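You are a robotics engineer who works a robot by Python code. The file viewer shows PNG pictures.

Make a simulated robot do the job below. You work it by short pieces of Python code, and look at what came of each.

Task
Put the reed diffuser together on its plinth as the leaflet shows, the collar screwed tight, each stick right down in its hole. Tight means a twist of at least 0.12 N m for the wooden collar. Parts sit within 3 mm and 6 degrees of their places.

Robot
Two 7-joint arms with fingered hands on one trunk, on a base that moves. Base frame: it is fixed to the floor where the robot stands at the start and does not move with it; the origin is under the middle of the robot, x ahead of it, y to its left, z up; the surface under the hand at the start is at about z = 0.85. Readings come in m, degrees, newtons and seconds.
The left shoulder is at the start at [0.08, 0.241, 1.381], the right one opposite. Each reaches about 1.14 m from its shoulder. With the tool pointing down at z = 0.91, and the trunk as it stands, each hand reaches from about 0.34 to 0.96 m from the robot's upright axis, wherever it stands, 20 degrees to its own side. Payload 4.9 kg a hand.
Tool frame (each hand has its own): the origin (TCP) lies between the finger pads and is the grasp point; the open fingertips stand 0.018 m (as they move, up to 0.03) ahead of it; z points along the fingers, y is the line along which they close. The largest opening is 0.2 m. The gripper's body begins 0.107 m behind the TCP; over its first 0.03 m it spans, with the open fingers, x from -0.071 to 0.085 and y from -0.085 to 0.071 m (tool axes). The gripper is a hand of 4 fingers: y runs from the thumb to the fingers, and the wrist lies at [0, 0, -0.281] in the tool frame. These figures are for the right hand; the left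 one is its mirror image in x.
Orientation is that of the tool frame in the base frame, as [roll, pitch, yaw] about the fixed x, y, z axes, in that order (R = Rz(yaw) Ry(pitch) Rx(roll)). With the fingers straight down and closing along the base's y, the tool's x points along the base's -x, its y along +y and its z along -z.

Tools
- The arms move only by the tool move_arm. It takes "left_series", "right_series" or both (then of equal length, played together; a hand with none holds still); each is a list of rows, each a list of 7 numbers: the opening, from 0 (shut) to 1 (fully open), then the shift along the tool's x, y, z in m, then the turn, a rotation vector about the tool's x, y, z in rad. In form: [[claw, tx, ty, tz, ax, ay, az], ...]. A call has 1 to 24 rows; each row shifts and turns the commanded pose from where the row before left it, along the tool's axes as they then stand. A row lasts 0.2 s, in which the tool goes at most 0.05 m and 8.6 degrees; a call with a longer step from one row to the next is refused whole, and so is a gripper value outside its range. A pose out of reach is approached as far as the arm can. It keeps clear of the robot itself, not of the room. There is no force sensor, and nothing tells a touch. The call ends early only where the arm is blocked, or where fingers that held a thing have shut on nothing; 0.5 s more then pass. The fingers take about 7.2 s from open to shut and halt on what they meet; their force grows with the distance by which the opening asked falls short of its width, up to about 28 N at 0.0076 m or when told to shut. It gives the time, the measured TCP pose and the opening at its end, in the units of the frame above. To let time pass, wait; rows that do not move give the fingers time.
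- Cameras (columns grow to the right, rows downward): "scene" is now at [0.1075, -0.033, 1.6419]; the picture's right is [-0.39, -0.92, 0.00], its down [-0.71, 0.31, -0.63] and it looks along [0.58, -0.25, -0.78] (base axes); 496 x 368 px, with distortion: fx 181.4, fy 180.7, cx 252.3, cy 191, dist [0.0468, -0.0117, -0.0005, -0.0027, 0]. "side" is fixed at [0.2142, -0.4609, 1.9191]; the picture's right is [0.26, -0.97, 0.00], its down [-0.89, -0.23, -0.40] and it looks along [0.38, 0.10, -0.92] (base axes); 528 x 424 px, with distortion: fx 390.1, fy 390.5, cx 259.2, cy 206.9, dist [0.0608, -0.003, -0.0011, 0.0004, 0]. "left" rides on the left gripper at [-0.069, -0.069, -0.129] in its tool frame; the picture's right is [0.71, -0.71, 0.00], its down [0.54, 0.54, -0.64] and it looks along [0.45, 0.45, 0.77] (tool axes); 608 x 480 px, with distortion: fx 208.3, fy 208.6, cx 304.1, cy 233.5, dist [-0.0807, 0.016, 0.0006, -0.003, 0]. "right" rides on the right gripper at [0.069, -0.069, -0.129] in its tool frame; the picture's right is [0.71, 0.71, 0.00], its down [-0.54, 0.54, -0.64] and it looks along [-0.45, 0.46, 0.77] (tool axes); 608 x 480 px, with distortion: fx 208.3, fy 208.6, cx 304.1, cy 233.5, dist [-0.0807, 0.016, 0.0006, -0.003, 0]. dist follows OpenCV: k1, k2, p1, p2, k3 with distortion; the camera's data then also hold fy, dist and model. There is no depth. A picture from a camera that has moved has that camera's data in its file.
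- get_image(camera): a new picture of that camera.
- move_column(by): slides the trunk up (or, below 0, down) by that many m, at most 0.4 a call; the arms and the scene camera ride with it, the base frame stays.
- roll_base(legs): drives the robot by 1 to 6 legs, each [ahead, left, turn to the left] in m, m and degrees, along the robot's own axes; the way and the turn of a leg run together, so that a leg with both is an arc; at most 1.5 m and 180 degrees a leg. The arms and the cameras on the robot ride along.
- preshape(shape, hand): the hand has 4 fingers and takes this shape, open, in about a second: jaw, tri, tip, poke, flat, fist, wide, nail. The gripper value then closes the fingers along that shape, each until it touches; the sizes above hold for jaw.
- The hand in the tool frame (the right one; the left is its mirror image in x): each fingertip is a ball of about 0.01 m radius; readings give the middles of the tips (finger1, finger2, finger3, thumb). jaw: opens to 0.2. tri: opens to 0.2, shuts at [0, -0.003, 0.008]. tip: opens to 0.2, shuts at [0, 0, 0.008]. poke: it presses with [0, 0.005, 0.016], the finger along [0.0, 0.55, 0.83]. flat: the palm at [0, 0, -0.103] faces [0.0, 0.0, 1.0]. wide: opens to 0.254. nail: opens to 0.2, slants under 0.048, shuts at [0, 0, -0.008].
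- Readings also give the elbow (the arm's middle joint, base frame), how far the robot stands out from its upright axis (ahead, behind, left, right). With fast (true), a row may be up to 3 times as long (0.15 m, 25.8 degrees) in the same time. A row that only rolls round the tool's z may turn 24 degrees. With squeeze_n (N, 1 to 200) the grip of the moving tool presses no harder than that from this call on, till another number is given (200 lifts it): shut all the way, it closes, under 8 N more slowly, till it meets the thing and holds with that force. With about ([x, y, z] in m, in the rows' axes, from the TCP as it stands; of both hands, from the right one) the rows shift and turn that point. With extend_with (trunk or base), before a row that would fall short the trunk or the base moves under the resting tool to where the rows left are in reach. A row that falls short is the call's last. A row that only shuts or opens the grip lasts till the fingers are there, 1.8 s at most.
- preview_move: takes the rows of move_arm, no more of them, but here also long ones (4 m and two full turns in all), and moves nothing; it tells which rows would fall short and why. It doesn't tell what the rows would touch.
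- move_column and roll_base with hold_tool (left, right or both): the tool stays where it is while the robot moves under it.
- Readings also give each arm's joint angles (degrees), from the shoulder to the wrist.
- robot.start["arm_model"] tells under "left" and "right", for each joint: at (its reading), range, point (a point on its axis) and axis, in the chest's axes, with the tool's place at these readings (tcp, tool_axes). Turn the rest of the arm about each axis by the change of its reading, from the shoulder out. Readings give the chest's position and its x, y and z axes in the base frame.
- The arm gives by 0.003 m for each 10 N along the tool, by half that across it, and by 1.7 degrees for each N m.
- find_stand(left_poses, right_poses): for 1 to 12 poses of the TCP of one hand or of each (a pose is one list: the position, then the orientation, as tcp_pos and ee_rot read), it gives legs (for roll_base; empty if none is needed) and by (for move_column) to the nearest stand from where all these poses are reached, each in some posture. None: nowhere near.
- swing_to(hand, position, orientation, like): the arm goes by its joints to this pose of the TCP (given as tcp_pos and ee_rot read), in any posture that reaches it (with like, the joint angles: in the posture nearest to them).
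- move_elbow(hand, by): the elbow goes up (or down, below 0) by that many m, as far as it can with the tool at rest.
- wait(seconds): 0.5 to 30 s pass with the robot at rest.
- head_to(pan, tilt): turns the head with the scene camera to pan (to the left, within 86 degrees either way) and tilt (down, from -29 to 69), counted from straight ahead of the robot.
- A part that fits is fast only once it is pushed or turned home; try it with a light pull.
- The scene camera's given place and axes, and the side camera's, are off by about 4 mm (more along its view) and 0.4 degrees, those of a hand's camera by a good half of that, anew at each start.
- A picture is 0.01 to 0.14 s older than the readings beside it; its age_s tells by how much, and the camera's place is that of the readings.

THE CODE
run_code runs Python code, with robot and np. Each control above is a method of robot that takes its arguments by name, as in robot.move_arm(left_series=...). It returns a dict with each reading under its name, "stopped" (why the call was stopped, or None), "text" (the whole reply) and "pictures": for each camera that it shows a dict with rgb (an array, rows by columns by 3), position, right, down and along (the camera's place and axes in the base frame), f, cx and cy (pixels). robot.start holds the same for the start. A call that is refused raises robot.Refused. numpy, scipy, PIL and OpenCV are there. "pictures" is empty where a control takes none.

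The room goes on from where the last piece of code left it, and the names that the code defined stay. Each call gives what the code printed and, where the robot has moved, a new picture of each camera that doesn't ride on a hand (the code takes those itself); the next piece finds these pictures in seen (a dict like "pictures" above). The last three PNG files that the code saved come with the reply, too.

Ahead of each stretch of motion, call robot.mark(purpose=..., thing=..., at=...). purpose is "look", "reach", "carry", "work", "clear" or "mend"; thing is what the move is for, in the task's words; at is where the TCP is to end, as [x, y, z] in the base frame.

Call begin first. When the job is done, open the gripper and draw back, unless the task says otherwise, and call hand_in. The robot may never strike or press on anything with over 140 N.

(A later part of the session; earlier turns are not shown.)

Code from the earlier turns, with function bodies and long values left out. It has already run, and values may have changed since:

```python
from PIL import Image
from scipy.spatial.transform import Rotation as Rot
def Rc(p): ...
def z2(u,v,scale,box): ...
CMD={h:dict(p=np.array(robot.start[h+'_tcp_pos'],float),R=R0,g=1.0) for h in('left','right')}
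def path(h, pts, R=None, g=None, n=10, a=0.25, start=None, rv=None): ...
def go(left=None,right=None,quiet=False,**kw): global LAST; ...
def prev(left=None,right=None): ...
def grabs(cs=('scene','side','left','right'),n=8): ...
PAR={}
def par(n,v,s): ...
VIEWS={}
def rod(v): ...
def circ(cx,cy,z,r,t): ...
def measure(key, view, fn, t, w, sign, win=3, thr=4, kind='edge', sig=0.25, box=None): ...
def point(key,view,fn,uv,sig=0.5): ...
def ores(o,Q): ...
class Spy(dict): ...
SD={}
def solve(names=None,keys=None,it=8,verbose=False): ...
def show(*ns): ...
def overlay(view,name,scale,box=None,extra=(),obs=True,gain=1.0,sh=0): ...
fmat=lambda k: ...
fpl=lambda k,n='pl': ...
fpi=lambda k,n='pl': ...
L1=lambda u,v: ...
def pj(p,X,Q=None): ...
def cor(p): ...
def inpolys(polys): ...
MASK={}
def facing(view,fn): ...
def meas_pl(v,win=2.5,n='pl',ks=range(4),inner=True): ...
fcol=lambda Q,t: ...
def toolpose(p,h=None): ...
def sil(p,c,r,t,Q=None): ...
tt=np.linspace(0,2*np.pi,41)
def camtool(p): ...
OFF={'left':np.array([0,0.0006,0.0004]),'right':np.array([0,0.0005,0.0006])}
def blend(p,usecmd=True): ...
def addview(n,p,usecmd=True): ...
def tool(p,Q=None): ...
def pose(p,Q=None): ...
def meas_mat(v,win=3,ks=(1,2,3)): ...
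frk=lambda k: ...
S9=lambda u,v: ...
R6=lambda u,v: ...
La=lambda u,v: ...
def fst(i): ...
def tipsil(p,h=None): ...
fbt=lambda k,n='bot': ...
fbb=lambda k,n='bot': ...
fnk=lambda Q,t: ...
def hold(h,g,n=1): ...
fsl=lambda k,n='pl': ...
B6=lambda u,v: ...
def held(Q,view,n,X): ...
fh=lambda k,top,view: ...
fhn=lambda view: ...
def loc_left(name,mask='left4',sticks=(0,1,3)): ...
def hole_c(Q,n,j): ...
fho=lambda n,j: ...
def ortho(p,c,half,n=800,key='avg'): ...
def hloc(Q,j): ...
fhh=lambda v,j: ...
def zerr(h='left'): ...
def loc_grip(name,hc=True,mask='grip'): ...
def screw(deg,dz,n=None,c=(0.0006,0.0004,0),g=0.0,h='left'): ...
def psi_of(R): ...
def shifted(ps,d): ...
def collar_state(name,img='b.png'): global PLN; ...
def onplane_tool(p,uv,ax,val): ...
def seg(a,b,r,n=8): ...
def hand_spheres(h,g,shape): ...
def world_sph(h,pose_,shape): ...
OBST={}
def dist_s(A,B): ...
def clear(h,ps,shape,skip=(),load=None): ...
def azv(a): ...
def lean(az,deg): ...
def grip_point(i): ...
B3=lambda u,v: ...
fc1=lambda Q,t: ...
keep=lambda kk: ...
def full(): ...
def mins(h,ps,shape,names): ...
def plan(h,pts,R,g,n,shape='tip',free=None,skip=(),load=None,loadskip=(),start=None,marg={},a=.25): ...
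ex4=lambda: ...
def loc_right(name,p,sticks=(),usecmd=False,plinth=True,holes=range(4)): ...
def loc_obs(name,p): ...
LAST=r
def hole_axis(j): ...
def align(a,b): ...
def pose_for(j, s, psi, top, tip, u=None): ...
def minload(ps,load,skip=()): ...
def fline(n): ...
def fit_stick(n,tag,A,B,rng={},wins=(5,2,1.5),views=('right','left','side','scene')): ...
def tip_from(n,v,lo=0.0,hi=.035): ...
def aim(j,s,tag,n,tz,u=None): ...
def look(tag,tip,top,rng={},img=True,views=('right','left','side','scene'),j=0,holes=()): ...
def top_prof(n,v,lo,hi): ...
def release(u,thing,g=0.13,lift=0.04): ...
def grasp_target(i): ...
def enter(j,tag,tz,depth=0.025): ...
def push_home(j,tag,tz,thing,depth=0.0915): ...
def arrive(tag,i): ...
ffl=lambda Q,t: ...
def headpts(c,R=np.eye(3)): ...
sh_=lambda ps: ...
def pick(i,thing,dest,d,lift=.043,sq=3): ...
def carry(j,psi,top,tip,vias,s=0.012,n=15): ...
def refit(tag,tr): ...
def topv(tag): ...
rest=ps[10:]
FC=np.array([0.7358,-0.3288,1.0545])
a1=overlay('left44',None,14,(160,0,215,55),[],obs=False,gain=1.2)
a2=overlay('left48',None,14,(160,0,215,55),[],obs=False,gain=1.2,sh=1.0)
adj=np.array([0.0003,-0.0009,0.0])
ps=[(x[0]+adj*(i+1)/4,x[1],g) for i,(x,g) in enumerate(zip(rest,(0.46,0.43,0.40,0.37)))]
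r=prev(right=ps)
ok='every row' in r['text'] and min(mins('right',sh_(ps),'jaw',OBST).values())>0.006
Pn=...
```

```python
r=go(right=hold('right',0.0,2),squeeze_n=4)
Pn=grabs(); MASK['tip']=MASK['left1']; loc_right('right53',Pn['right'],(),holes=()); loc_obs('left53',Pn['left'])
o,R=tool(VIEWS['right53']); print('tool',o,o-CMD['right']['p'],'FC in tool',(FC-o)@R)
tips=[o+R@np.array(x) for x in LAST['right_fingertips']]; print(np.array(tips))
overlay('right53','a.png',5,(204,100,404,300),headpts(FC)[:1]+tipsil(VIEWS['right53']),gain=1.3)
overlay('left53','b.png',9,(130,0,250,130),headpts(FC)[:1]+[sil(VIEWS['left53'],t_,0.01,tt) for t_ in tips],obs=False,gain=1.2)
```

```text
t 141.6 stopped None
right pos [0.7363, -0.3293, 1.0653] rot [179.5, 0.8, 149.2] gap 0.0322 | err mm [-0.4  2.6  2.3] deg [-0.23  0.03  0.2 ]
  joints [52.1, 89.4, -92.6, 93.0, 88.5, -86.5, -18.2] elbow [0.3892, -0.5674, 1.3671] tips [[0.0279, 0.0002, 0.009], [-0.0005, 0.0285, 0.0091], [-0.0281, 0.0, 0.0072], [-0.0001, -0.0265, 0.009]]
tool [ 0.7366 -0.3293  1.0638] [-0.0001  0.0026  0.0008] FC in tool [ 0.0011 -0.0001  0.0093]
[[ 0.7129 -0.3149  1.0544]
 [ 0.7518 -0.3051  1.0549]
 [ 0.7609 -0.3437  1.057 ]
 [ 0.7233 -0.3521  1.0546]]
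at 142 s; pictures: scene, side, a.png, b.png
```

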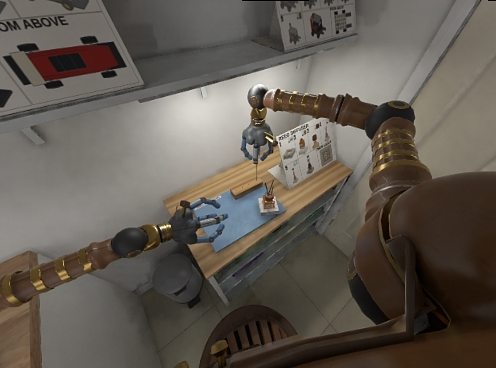

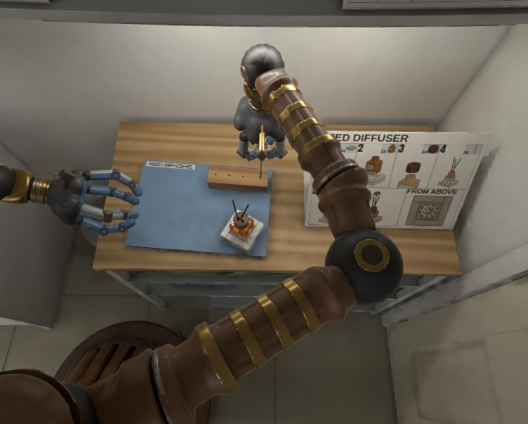

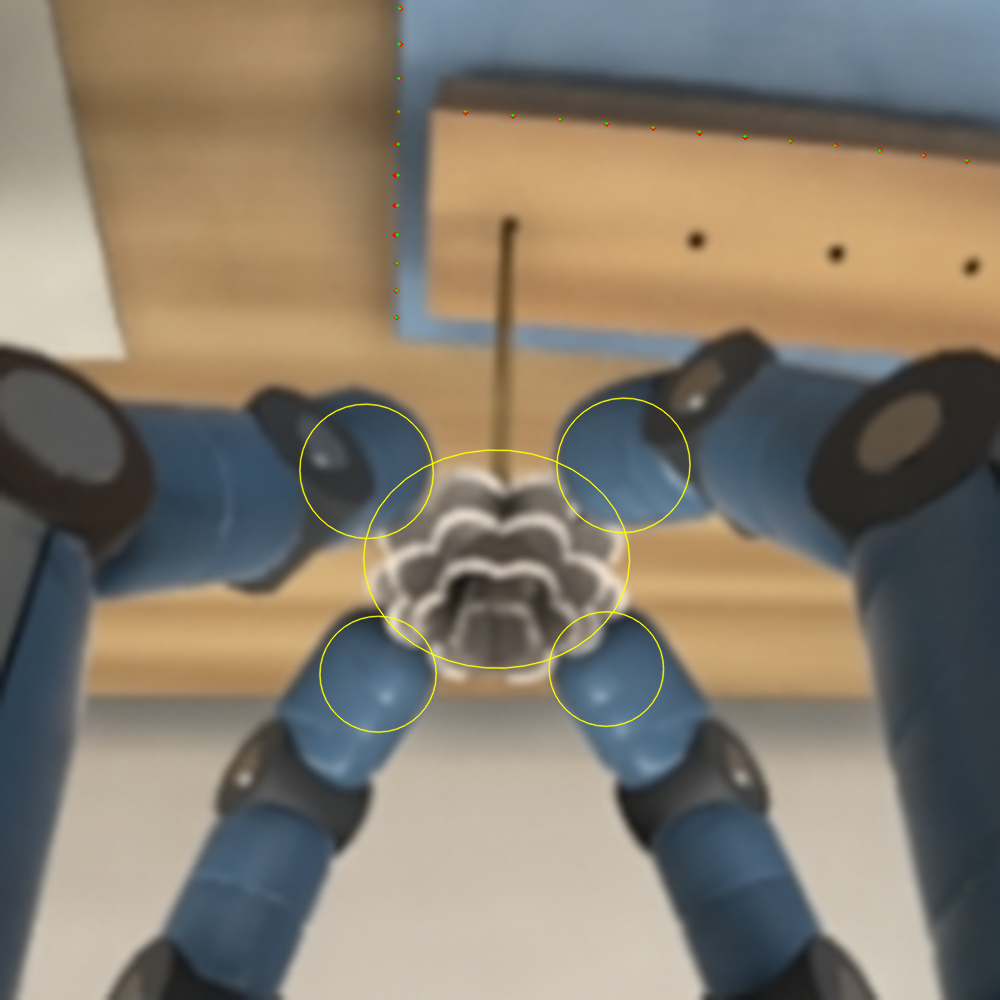

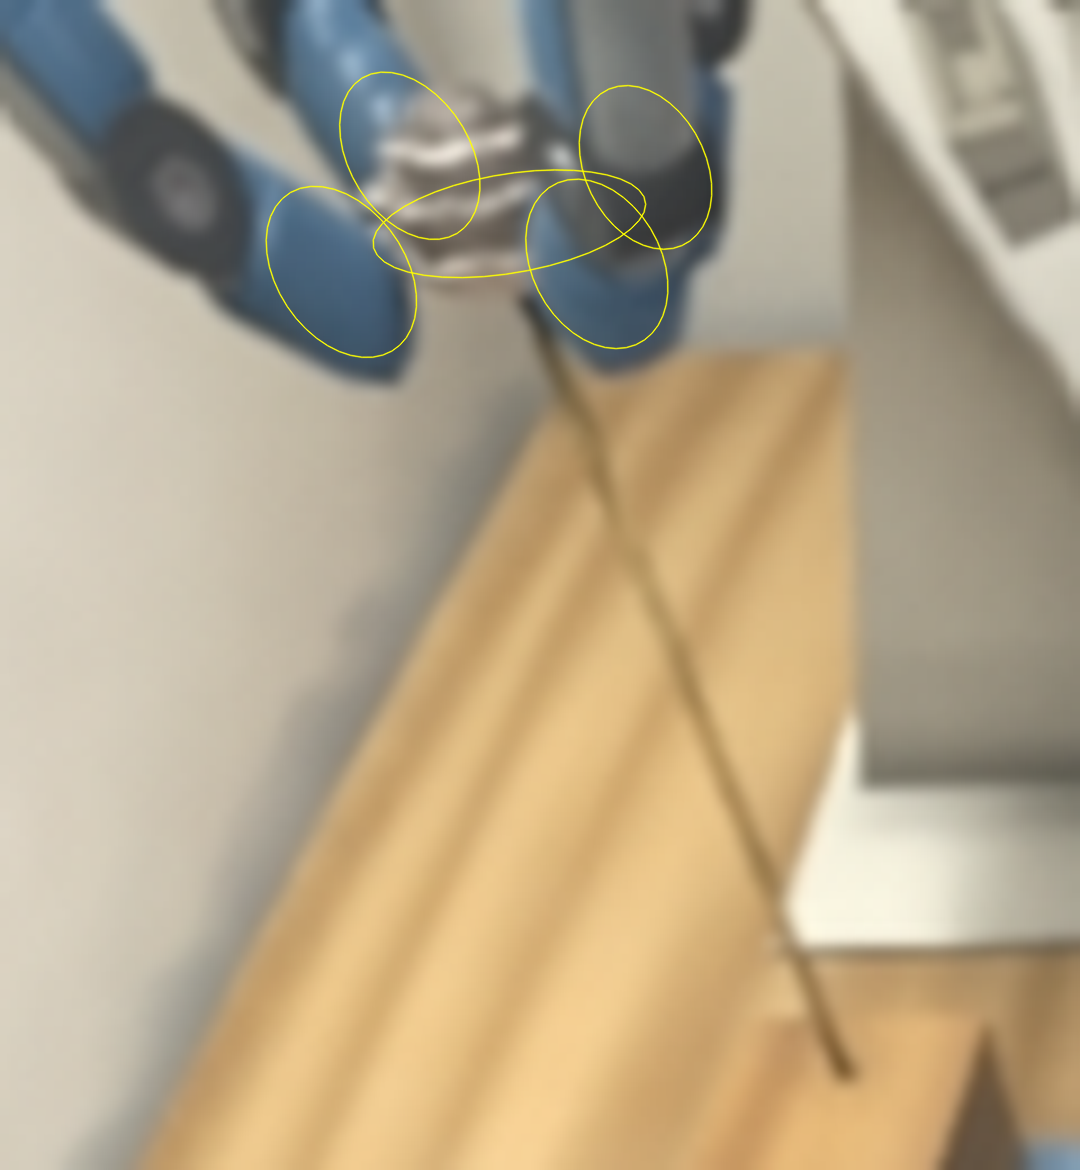

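```python
OBST.pop('s3',None); OBST.pop('flower',None)
OBST['r2']=np.array(seg(*fline('r2')(PAR,np.array([0,.082])),.002,30))
print({k:(v[0],v[-1]) for k,v in OBST.items() if k in('r0','r1','r2')})
o,R=tool(VIEWS['right53']); off=o-CMD['right']['p']
M=np.r_[PAR['s3'][:2],0.9007]; FC2=FC+np.array([.001,0.0003,0]); u0=(FC2-M)/np.linalg.norm(FC2-M)
ftop=(FC2-o)@R; ftip=(M-u0*0.0345-o)@R; print(ftop,ftip,u0)
from scipy.interpolate import PchipInterpolator
def liftpose(l,ang):
    D=lean(190,ang); u=D.apply(u0)
    return (M+azv(180)*0.0006*min(1,ang/2)+D.apply(o-M)+u*l-off, D*CMD['right']['R'],0.0)
fa=PchipInterpolator([0,.008,.015,.025,.04,.065],[0,1.8,3.2,5.0,8.0,12.5])
ls=[.002,.006,.012,.019,.026,.034,.043,.052,.058]
ps=[liftpose(l,float(fa(l))) for l in ls]
for l,q in zip(ls,sh_(ps)): print(l,q[0],round(dist_s(world_sph('right',(q[0],q[1],.18),'jaw'),OBST['shelf']),4))
r=prev(right=ps)
```

```text
{'r0': (array([ 0.5621, -0.3104,  0.9679,  0.002 ]), array([ 0.5764, -0.2984,  1.0499,  0.002 ])), 'r1': (array([ 0.5726, -0.3195,  0.9679,  0.002 ]), array([ 0.5749, -0.3372,  1.0499,  0.002 ])), 'r2': (array([ 0.5599, -0.3249,  0.9679,  0.002 ]), array([ 0.5403, -0.3184,  1.0499,  0.002 ]))}
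[0.0004 0.0007 0.0093] [ 0.0105 -0.0043  0.1974] [ 0.0433 -0.0041  0.9991]
0.002 [ 0.7347 -0.3299  1.067 ] 0.0248
0.006 [ 0.732  -0.3304  1.0711] 0.0227
0.012 [ 0.7281 -0.3311  1.0771] 0.0208
0.019 [ 0.724  -0.3319  1.084 ] 0.0202
0.026 [ 0.7198 -0.3328  1.0909] 0.0214
0.034 [ 0.7139 -0.3339  1.0985] 0.0266
0.043 [ 0.707  -0.3352  1.1068] 0.0351
0.052 [ 0.7    -0.3366  1.115 ] 0.0455
0.058 [ 0.6952 -0.3375  1.1203] 0.0532
every row is in reach
right fingertips at the last pose, as now bent (base frame): [[0.674, -0.322, 1.106], [0.712, -0.312, 1.115], [0.721, -0.351, 1.116], [0.684, -0.359, 1.107]]
at 142 s; pictures: scene, side
```

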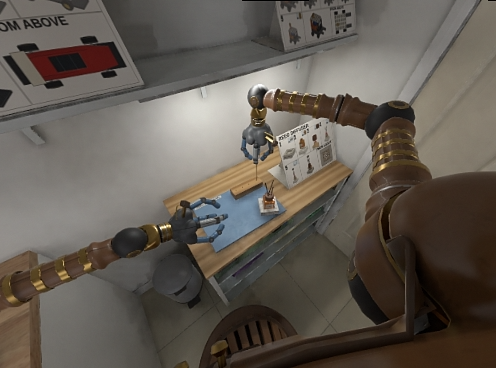

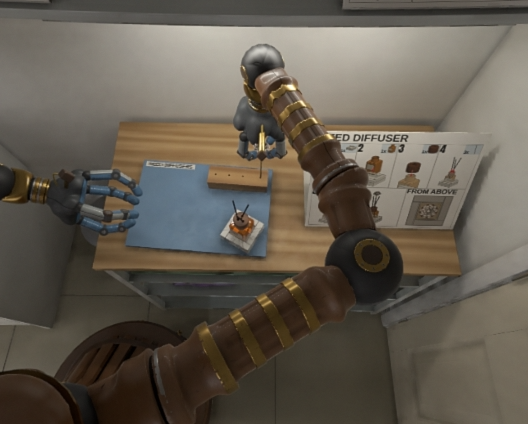

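```python
H,_=hole_axis(3)
robot.mark(purpose="carry",thing="flower stick",at=[float(H[0]),float(H[1]),1.081])
r=go(right=ps)
Pn=grabs(); loc_right('right54',Pn['right'],(),holes=()); loc_obs('left54',Pn['left'])
o,R=tool(VIEWS['right54']); print('tool',o,o-CMD['right']['p'])
X=o+np.array([ftop,ftip])@R.T
overlay('right54','a.png',5,(204,100,404,300),[X[1:]]+tipsil(VIEWS['right54']),gain=1.3)
overlay('left54','b.png',8,(150,0,270,140),[X[1:]],obs=False,gain=1.2)
```

```text
t 143.9 stopped None
right pos [0.6976, -0.3372, 1.1187] rot [171.7, 9.0, 148.3] gap 0.0323 | err mm [1.8 2.5 0.4] deg [ 0.2   0.12 -0.03]
  joints [63.0, 90.9, -88.0, 109.7, 84.2, -81.5, -11.9] elbow [0.32, -0.6199, 1.3848] tips [[0.0279, 0.0002, 0.009], [-0.0005, 0.0285, 0.0091], [-0.0281, 0.0, 0.0072], [-0.0001, -0.0265, 0.009]]
tool [ 0.6962 -0.3379  1.1192] [0.0005 0.0018 0.0008]
at 144 s; pictures: scene, side, a.png, b.png
```

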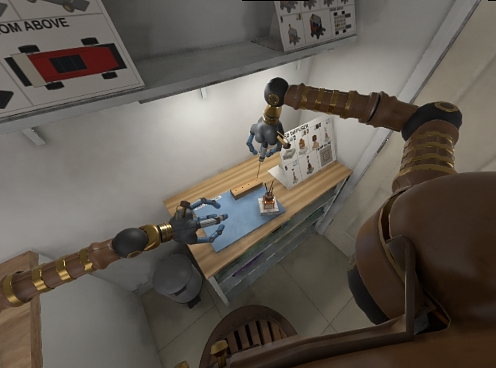

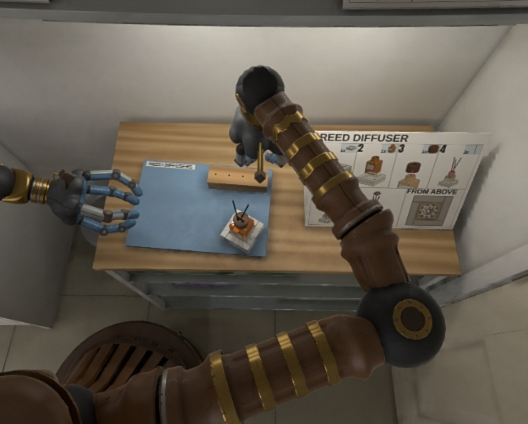

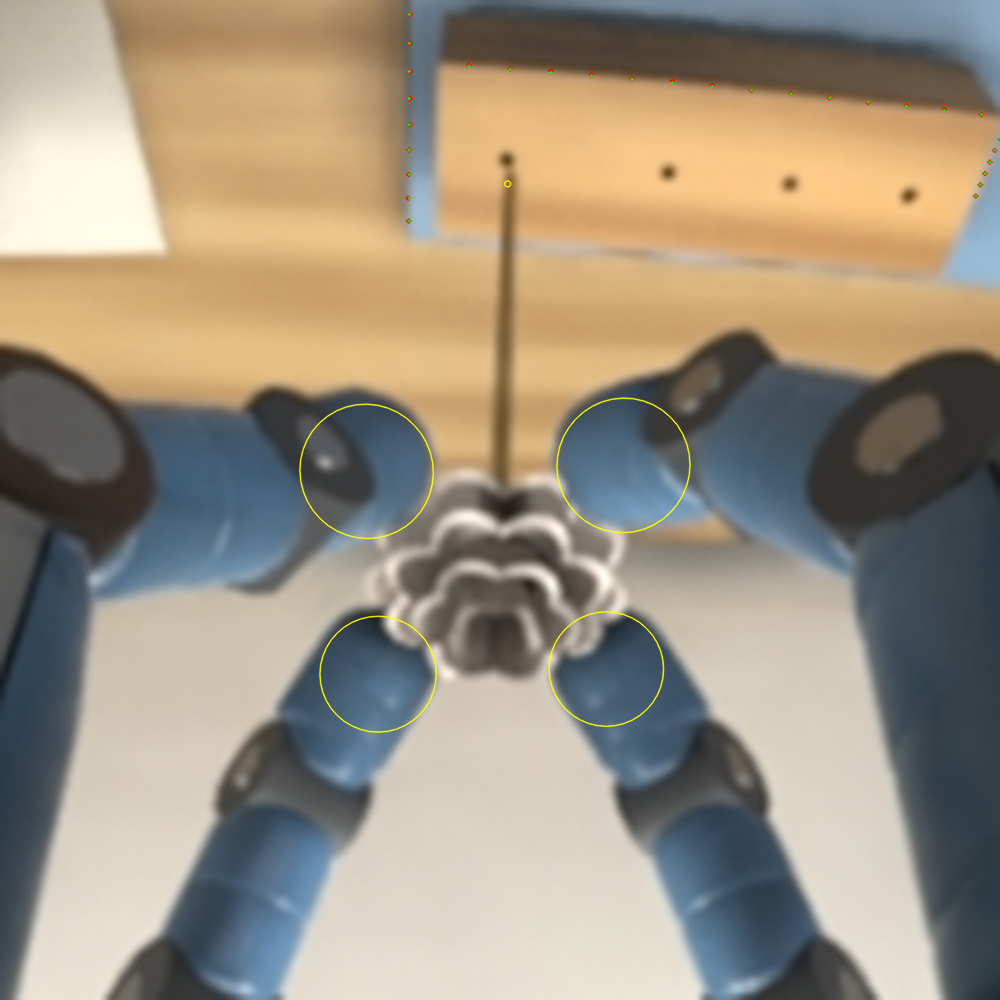

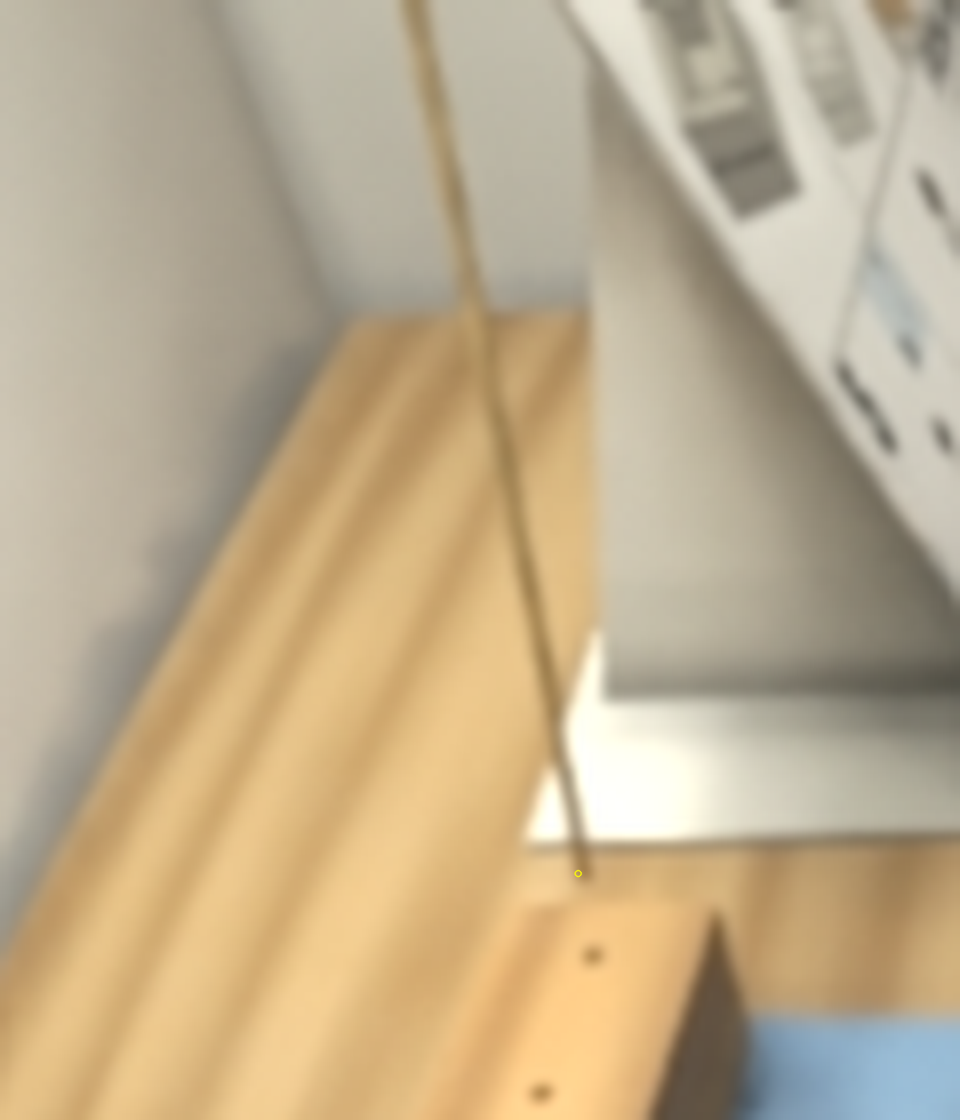

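```python
from scipy.optimize import least_squares
uvR=z2(510,173,5,(204,100)); uvL=z2(587,883,8,(150,0))
s_=least_squares(lambda X:np.r_[pj(VIEWS['right54'],X)[0]-uvR,pj(VIEWS['left54'],X)[0]-uvL],X[1]); print(s_.x,s_.fun)
o,R=tool(VIEWS['right54']); print((s_.x-o)@R, ftip)
zc=PAR['c1'][2]
fit_stick('k54','54',X[0],s_.x,rng=dict(right=(0.935-zc,1.05-zc),left=(0.975-zc,1.01-zc)),views=('right','left'),wins=(2,1.5))
Xl=fline('k54')(PAR,np.array([s_.x[2]-zc,X[0][2]-zc])); print((Xl-o)@R)
ftip=(s_.x-o)@R; print('len',np.linalg.norm(ftip-ftop))
load=np.array(seg(ftop,ftip,.0016,70))
q,Rq=pose_for(3,0.02,-14,ftop,ftip); p0=CMD['right']['p']
ps=path('right',[p0+[-.035,0,.05],q+[.03,.012,.085],q+[0,0,.075],q+[0,0,.03],q],Rq,0.0,n=15)
S=[(x[0],x[1],.18) for x in sh_(ps)]
clear('right',S,'jaw'); clear('right',S,'jaw',load=load); r=prev(right=ps)
print(np.c_[np.array([x[0] for x in S]),np.array([x[0]+x[1].apply(ftip)-H for x in S])])
Sd=[(x[0],x[1],.18) for x in sh_(path('right',[p0+[-.035,0,.05],q+[.03,.012,.085],q+[0,0,.075],q+[0,0,.03],q],Rq,0.0,n=90))]
clear('right',Sd,'jaw'); clear('right',Sd,'jaw',load=load)
```

```text
[ 0.7238 -0.3278  0.9217] [0.0059 0.1015 0.1306 0.023 ]
[ 0.0129 -0.0054  0.1991] [ 0.0105 -0.0043  0.1974]
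k54 [ 0.7182 -0.33   -0.1406 -0.0484 -0.0462] [0.0004 0.0002 0.0156 0.0047 0.01  ] {'right': np.float64(0.01), 'left': np.float64(-0.01)}
[[ 0.0121 -0.005   0.1993]
 [ 0.0003  0.0005  0.0093]]
len 0.1903168378777081
right  {'leaflet': (95.0, 0), 'shelf': (53.7, 0), 'bottle': (155.5, 0), 'lefthand': (230.8, 14), 'rack': (200.7, 0), 'r0': (98.7, 0), 'r1': (100.4, 0), 'r2': (113.9, 14)}
right load {'leaflet': (131.6, 0), 'shelf': (229.3, 6), 'bottle': (18.9, 14), 'lefthand': (232.4, 9), 'rack': (23.7, 0), 'r0': (7.2, 14), 'r1': (6.0, 14), 'r2': (7.6, 14)}
every row is in reach
right fingertips at the last pose, as now bent (base frame): [[0.539, -0.312, 1.176], [0.573, -0.291, 1.179], [0.593, -0.326, 1.181], [0.56, -0.344, 1.177]]
[[ 0.6931 -0.3374  1.1234  0.1557 -0.0096 -0.0419]
 [ 0.6863 -0.3369  1.1332  0.1479 -0.0092 -0.0323]
 [ 0.6738 -0.3348  1.1511  0.1338 -0.0075 -0.0146]
 [ 0.6553 -0.3308  1.1766  0.1129 -0.0039  0.0106]
 [ 0.6352 -0.3262  1.2016  0.0902  0.0001  0.0353]
 [ 0.6165 -0.3223  1.2212  0.069   0.0033  0.0546]
 [ 0.6002 -0.3197  1.2338  0.0502  0.0053  0.0671]
 [ 0.5869 -0.3183  1.2391  0.0345  0.0059  0.0721]
 [ 0.577  -0.318   1.2373  0.0222  0.0054  0.0702]
 [ 0.5704 -0.3182  1.2296  0.0131  0.0042  0.0624]
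 [ 0.5666 -0.3187  1.2177  0.0069  0.0027  0.0503]
 [ 0.5651 -0.3191  1.2046  0.0032  0.0014  0.0371]
 [ 0.5648 -0.3191  1.1949  0.0013  0.0006  0.0274]
 [ 0.5648 -0.3192  1.1893  0.0003  0.0002  0.0218]
 [ 0.5648 -0.3192  1.1875  0.      0.      0.02  ]]
right  {'leaflet': (92.4, 0), 'shelf': (53.2, 0), 'bottle': (154.1, 0), 'lefthand': (230.8, 89), 'rack': (197.5, 0), 'r0': (98.0, 0), 'r1': (99.7, 0), 'r2': (113.9, 89)}
right load {'leaflet': (131.0, 0), 'shelf': (229.3, 41), 'bottle': (18.9, 89), 'lefthand': (232.4, 59), 'rack': (20.8, 0), 'r0': (7.1, 85), 'r1': (6.0, 84), 'r2': (7.6, 89)}
at 144 s; pictures: scene, side
```

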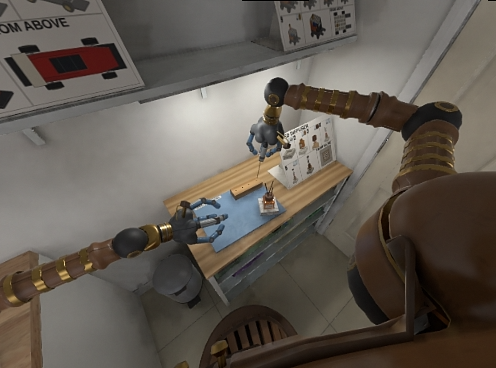

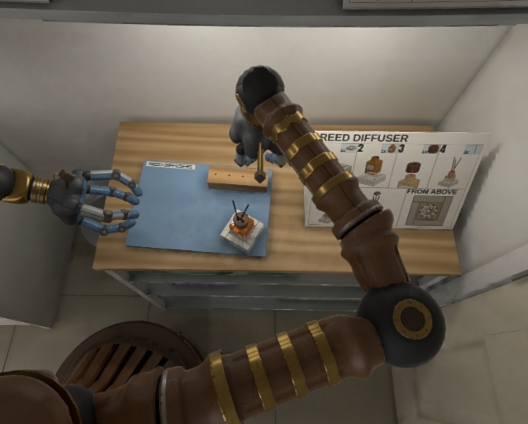

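```python
r=go(right=ps)
Pn=grabs(); loc_right('right55',Pn['right'],(),holes=()); loc_obs('left55',Pn['left']); addview('side55',Pn['side']); addview('scene55',Pn['scene'])
o,R=tool(VIEWS['right55']); print('tool',o,o-CMD['right']['p'])
X=o+np.array([ftop,ftip])@R.T; print(X-H)
hs=[fho('c1',3)(PAR,tt)]
uv=pj(VIEWS['right55'],H)[0]; bx=(uv[0]-30,uv[1]-25,uv[0]+30,uv[1]+65)
Image.fromarray(np.hstack([overlay('right55',None,11,bx,[],gain=1.4,obs=False),overlay('right55',None,11,bx,[X[1:]]+hs,gain=1.4)])).save('a.png')
uv=pj(VIEWS['left55'],H)[0]; bx=(uv[0]-30,0,uv[0]+30,uv[1]+15)
Image.fromarray(np.hstack([overlay('left55',None,9,bx,[],gain=1.3,obs=False),overlay('left55',None,9,bx,[X[1:]]+hs,gain=1.3)])).save('b.png')
overlay('right55','c.png',2,None,[],gain=1.3); print(LAST['chest position'],LAST['left_tcp_pos'])
```

```text
t 147.3 stopped None
right pos [0.5652, -0.3192, 1.1869] rot [178.3, 3.8, 165.6] gap 0.0303 | err mm [-0.2  2.2  1.4] deg [-0.14 -0.01 -0.35]
  joints [69.0, 96.0, -80.5, 124.3, 97.1, -91.4, -19.7] elbow [0.2795, -0.6427, 1.4288] tips [[0.0209, -0.0003, 0.0074], [0.0002, 0.0229, 0.0058], [-0.0241, -0.0002, 0.006], [0.0005, -0.0206, 0.0074]]
tool [ 0.5654 -0.3189  1.1872] [0.     0.0024 0.0018]
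[[ 0.0006  0.0002  0.2101]
 [ 0.0007 -0.0003  0.0198]]
[0.0053, -0.0009, 1.3774] [0.5026, -0.0581, 1.0358]
at 147 s; pictures: scene, side, a.png, b.png, c.png
```

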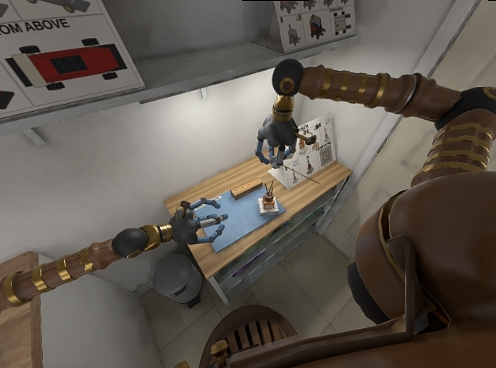

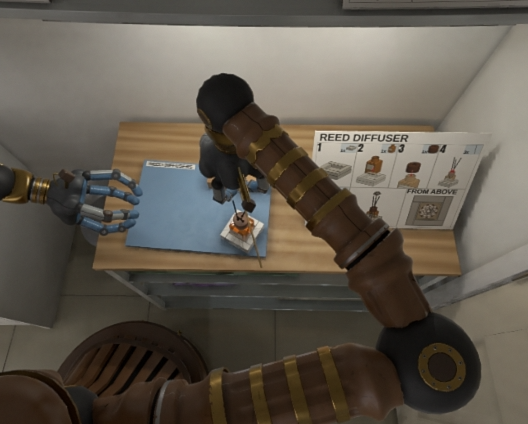

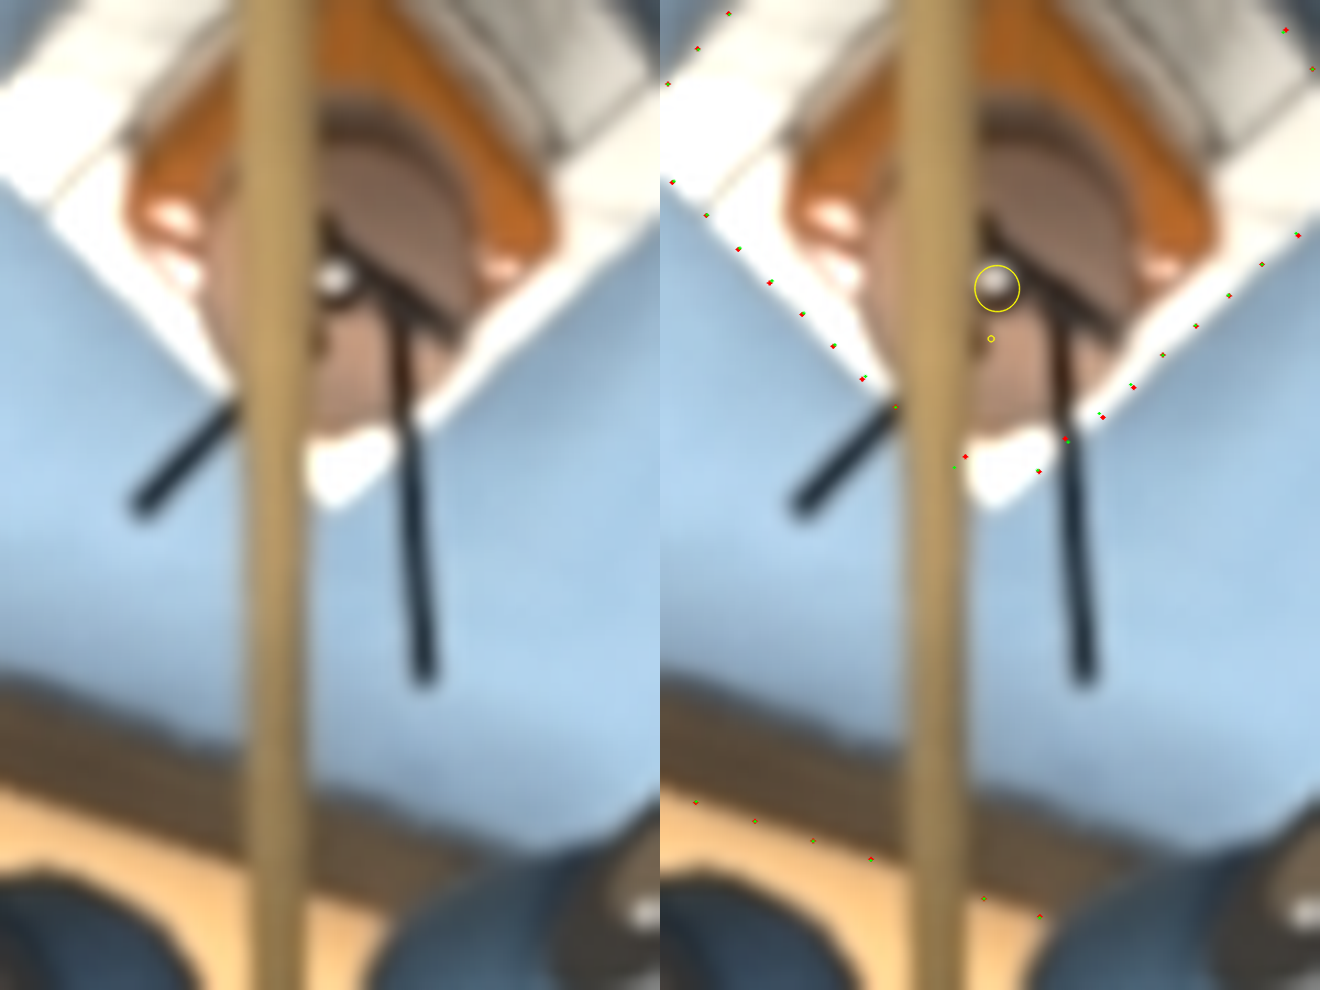

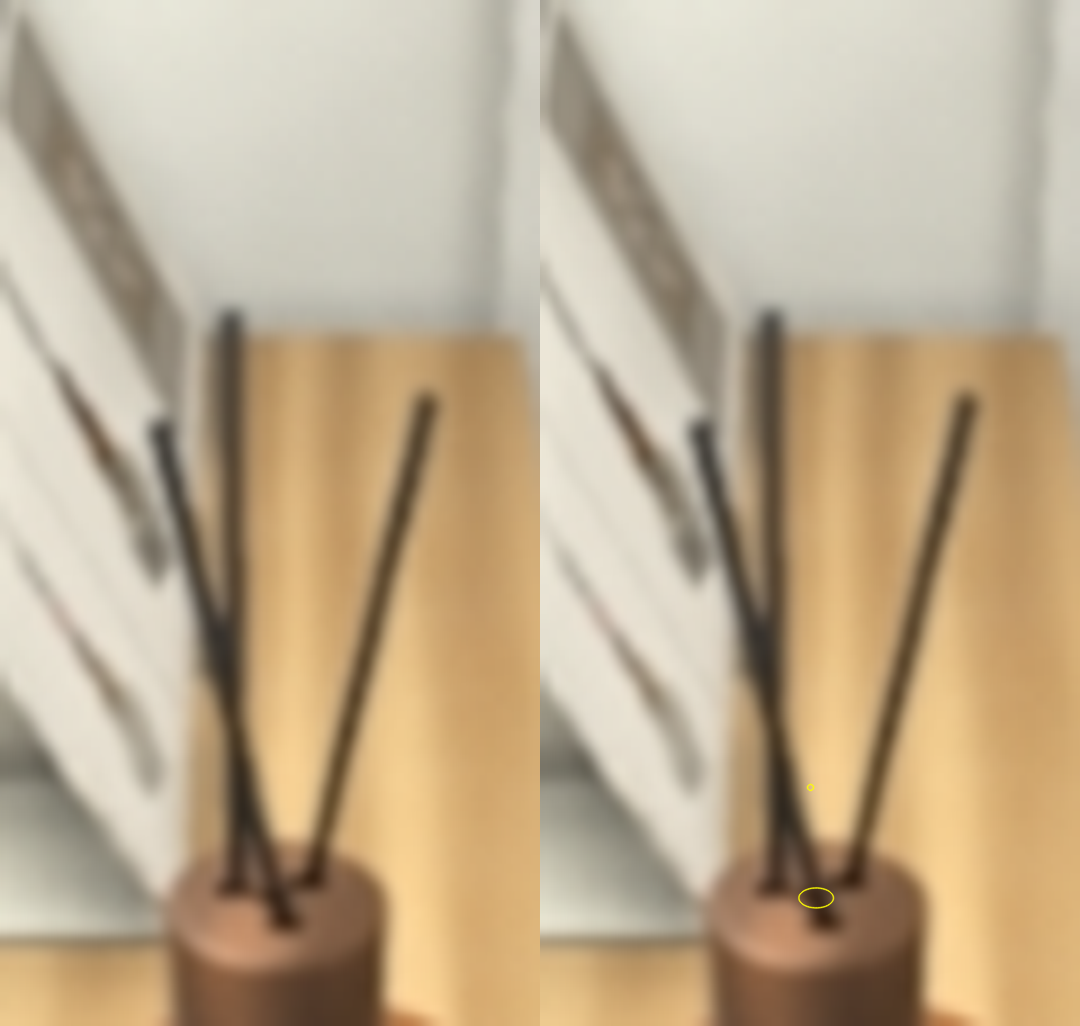

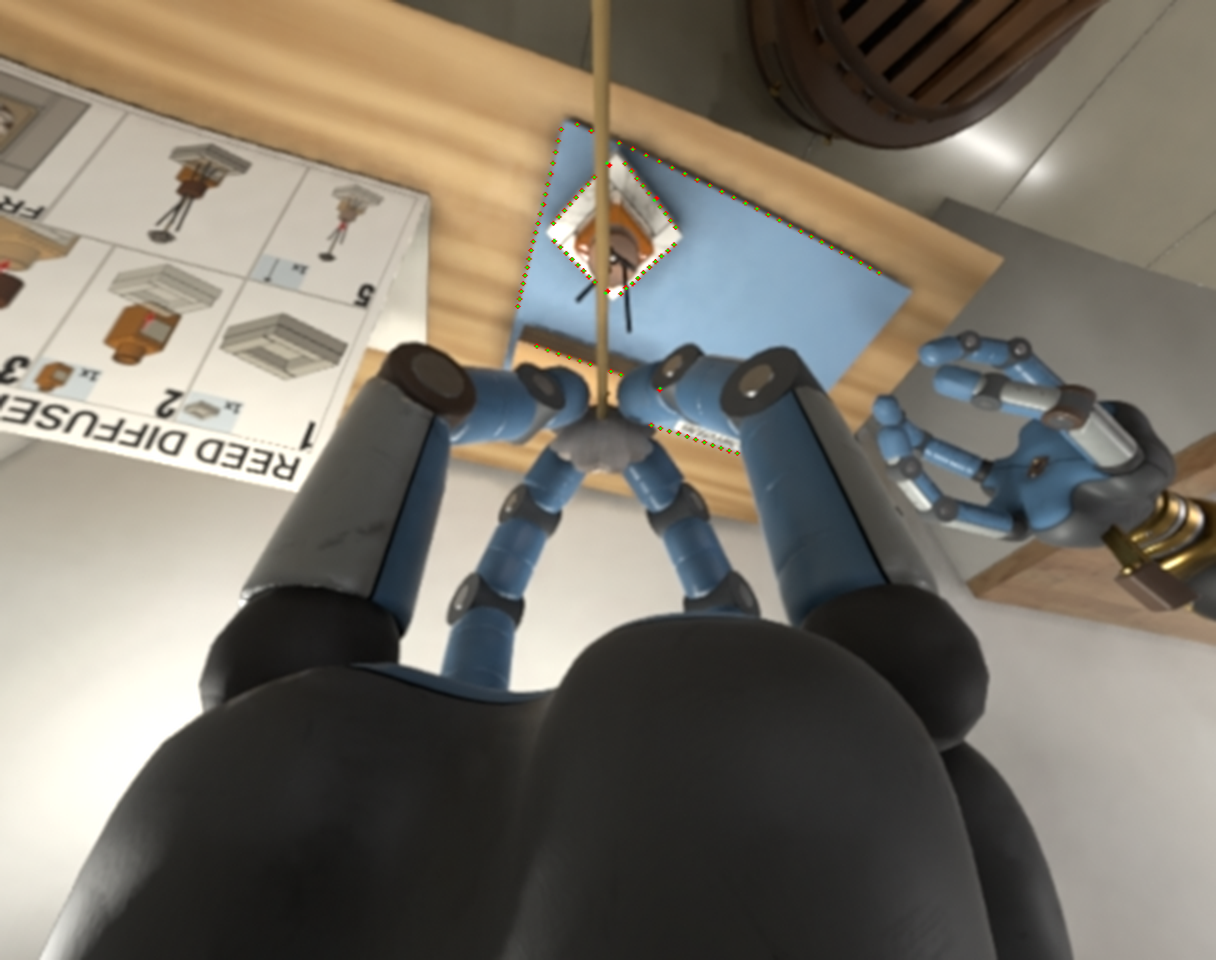

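```python
overlay('right55','a.png',7,(234,150,374,290),tipsil(VIEWS['right55']),gain=1.5,obs=False)
overlay('side55','b.png',8,(190,160,300,280),[],gain=1.5,obs=False)
overlay('scene55','c.png',10,(240,120,340,220),[],gain=1.5,obs=False)
r=robot.get_image(camera='right'); print(r['text'])
```

```text
taken
at 147 s; pictures: a.png, b.png, c.png
```

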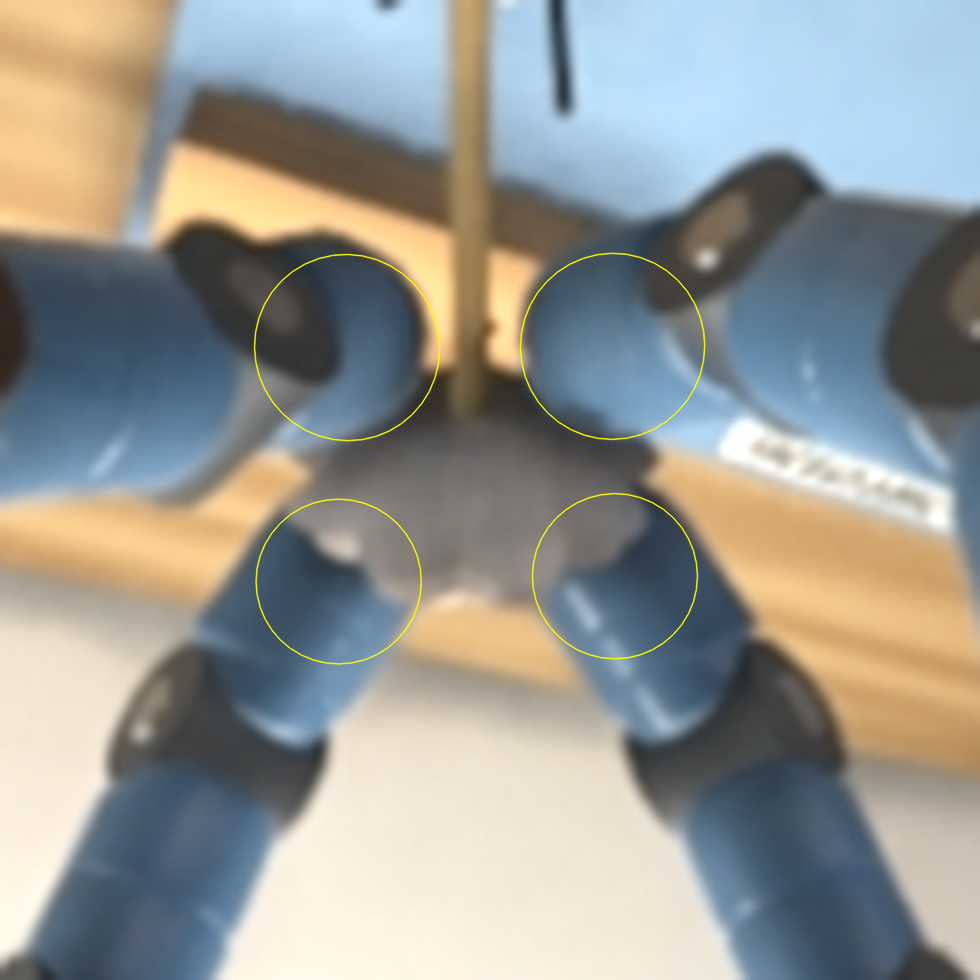

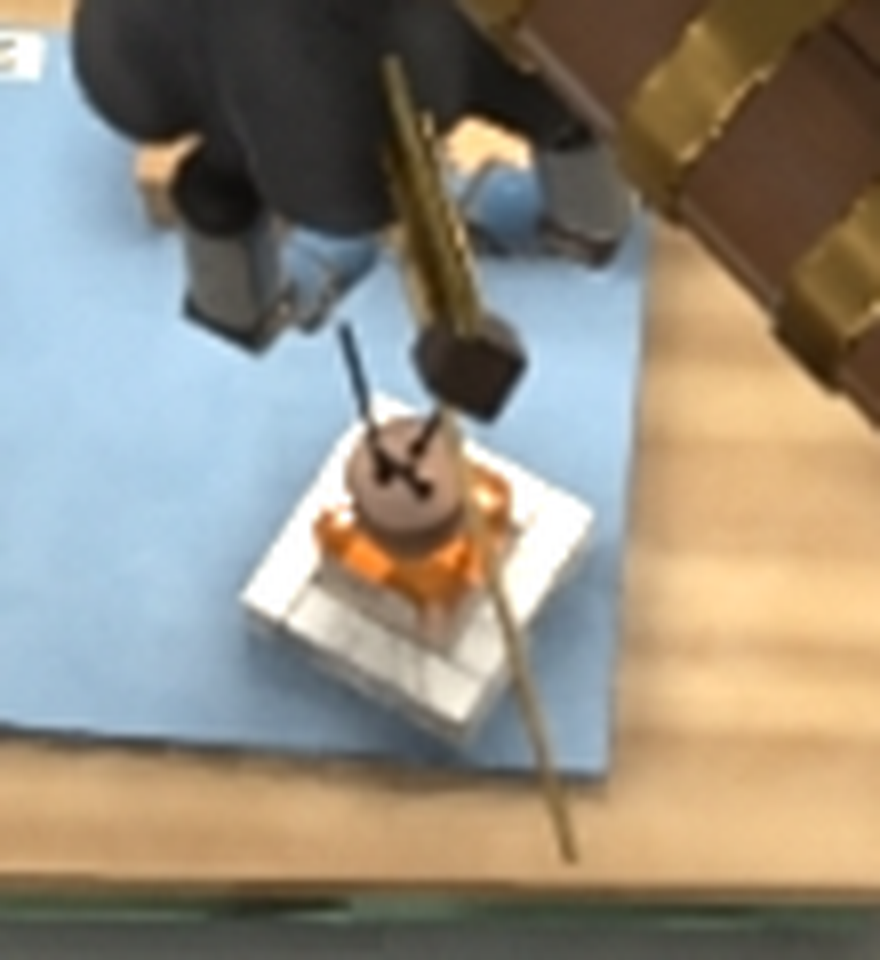

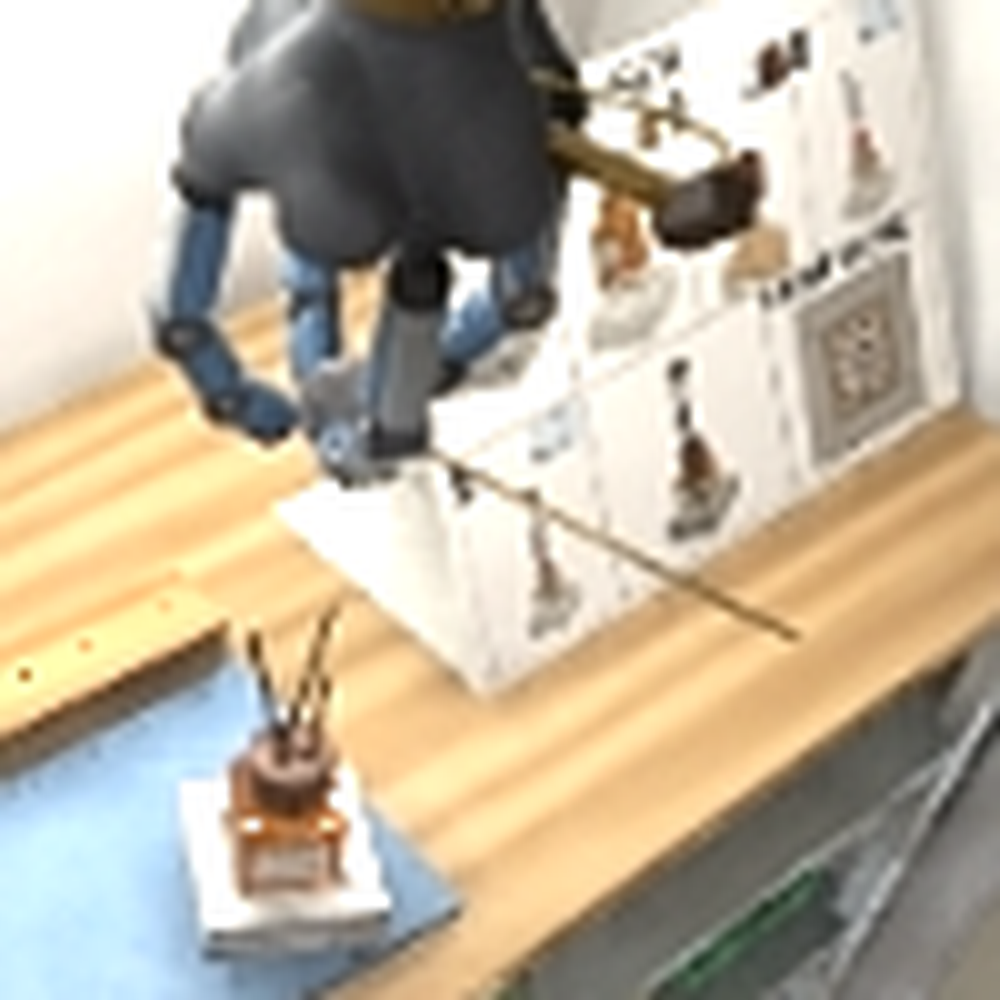

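```python
meas_mat('scene55',2,(2,)); meas_pl('scene55',1.5,'pl1',ks=(1,2),inner=False); solve(['v_scene55'])
o,R=tool(VIEWS['right55'])
uvS=z2(572,860,8,(190,160)); uvC=z2(800,638,10,(240,120))
s_=least_squares(lambda X:np.r_[pj(VIEWS['side55'],X)[0]-uvS,pj(VIEWS['scene55'],X)[0]-uvC],o+azv(211)*.19); print(s_.x,s_.fun,(s_.x-o)@R)
E=np.array([[1,-1,0],[1,1,0],[0,0,2**.5]])/2**.5   # a: toward camera, b: picture right, z
print('tip abz',E@((s_.x-o)@R))
# stem in the tool: b=b0+b1*a, z=z0+z1*a
def fstem(n,v):
    def f(Q,t):
        o,R=tool(VIEWS[v],Q); k=Q[n]; return o+np.stack([t,k[0]+k[1]*t,k[2]+k[3]*t],1)@E@R.T
    return f
t_=E@((s_.x-o)@R)
par('m55',[-0.002,(t_[1]+.002)/t_[0],0.003,(t_[2]-.003)/t_[0]],[.01,.1,.01,.1])
for w in (6,3,2):
    measure(('stem','m55'),'side55',fstem('m55','right55'),np.linspace(.115,.185,14),[1,1,1],-1,min(w,3),5,kind='line',sig=.3)
    measure(('stem','m55'),'scene55',fstem('m55','right55'),np.linspace(.055,.185,24),[1,1,1],-1,min(w,3),5,kind='line',sig=.3)
    solve(['m55'],it=4); print(PAR['m55'],SD['m55'])
I=VIEWS['right55']['avg']
for v in (5,20,60,160,175,195): print(v,dict(zip(range(292,310),(I[v,292:310,0]-I[v,292:310,2]).round().astype(int).tolist())))
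Xs=fstem('m55','right55')(PAR,np.linspace(0,t_[0],20))
overlay('side55','b.png',8,(190,160,300,280),[Xs[-1:]],gain=1.5)
overlay('scene55','c.png',10,(240,120,340,220),[Xs[-1:]]+[sil(VIEWS['scene55'],o+R@np.array(x),0.01,tt) for x in LAST['right_fingertips']],gain=1.5)
cz=PAR['m55'][2]
rim=lambda a,r_,zc_:o+np.stack([a+0*tt,-.001+r_*np.cos(tt*(1 if tt.max()>2 else 2*np.pi)),zc_+r_*np.sin(tt*(1 if tt.max()>2 else 2*np.pi))],1)@E@R.T
overlay('right55','a.png',7,(234,150,374,290),[rim(.003,.0215,cz),Xs[:8]],gain=1.5,obs=False)
```

```text
[ 0.401  -0.4158  1.1749] [ 0.0124  0.0892 -0.1133 -0.1108] [ 0.1358 -0.1347 -0.0007]
tip abz [ 0.1912  0.0008 -0.0007]
[-0.0014  0.0151  0.0046 -0.0251] [0.0019 0.0125 0.003  0.0217]
[-0.0015  0.0155  0.0046 -0.0251] [0.0019 0.0125 0.003  0.0217]
[-0.0015  0.0159  0.0046 -0.0257] [0.0019 0.0125 0.0029 0.0211]
5 {292: 16, 293: 17, 294: 21, 295: 30, 296: 41, 297: 50, 298: 53, 299: 52, 300: 51, 301: 48, 302: 46, 303: 40, 304: 34, 305: 25, 306: 19, 307: 16, 308: 16, 309: 16}
20 {292: 14, 293: 14, 294: 18, 295: 26, 296: 38, 297: 48, 298: 53, 299: 53, 300: 52, 301: 49, 302: 46, 303: 40, 304: 32, 305: 24, 306: 18, 307: 16, 308: 15, 309: 15}
60 {292: 35, 293: 39, 294: 43, 295: 47, 296: 51, 297: 54, 298: 55, 299: 56, 300: 54, 301: 51, 302: 48, 303: 47, 304: 49, 305: 52, 306: 56, 307: 57, 308: 58, 309: 58}
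160 {292: -38, 293: -39, 294: -39, 295: -37, 296: -30, 297: -14, 298: 11, 299: 36, 300: 50, 301: 51, 302: 38, 303: 13, 304: -14, 305: -33, 306: -41, 307: -42, 308: -42, 309: -42}
175 {292: 23, 293: 23, 294: 22, 295: 22, 296: 24, 297: 29, 298: 37, 299: 44, 300: 48, 301: 46, 302: 38, 303: 23, 304: 5, 305: -8, 306: -16, 307: -20, 308: -22, 309: -25}
195 {292: -14, 293: 4, 294: 33, 295: 61, 296: 77, 297: 79, 298: 69, 299: 57, 300: 48, 301: 44, 302: 46, 303: 54, 304: 68, 305: 78, 306: 78, 307: 65, 308: 38, 309: 7}
at 147 s; pictures: b.png, c.png, a.png
```

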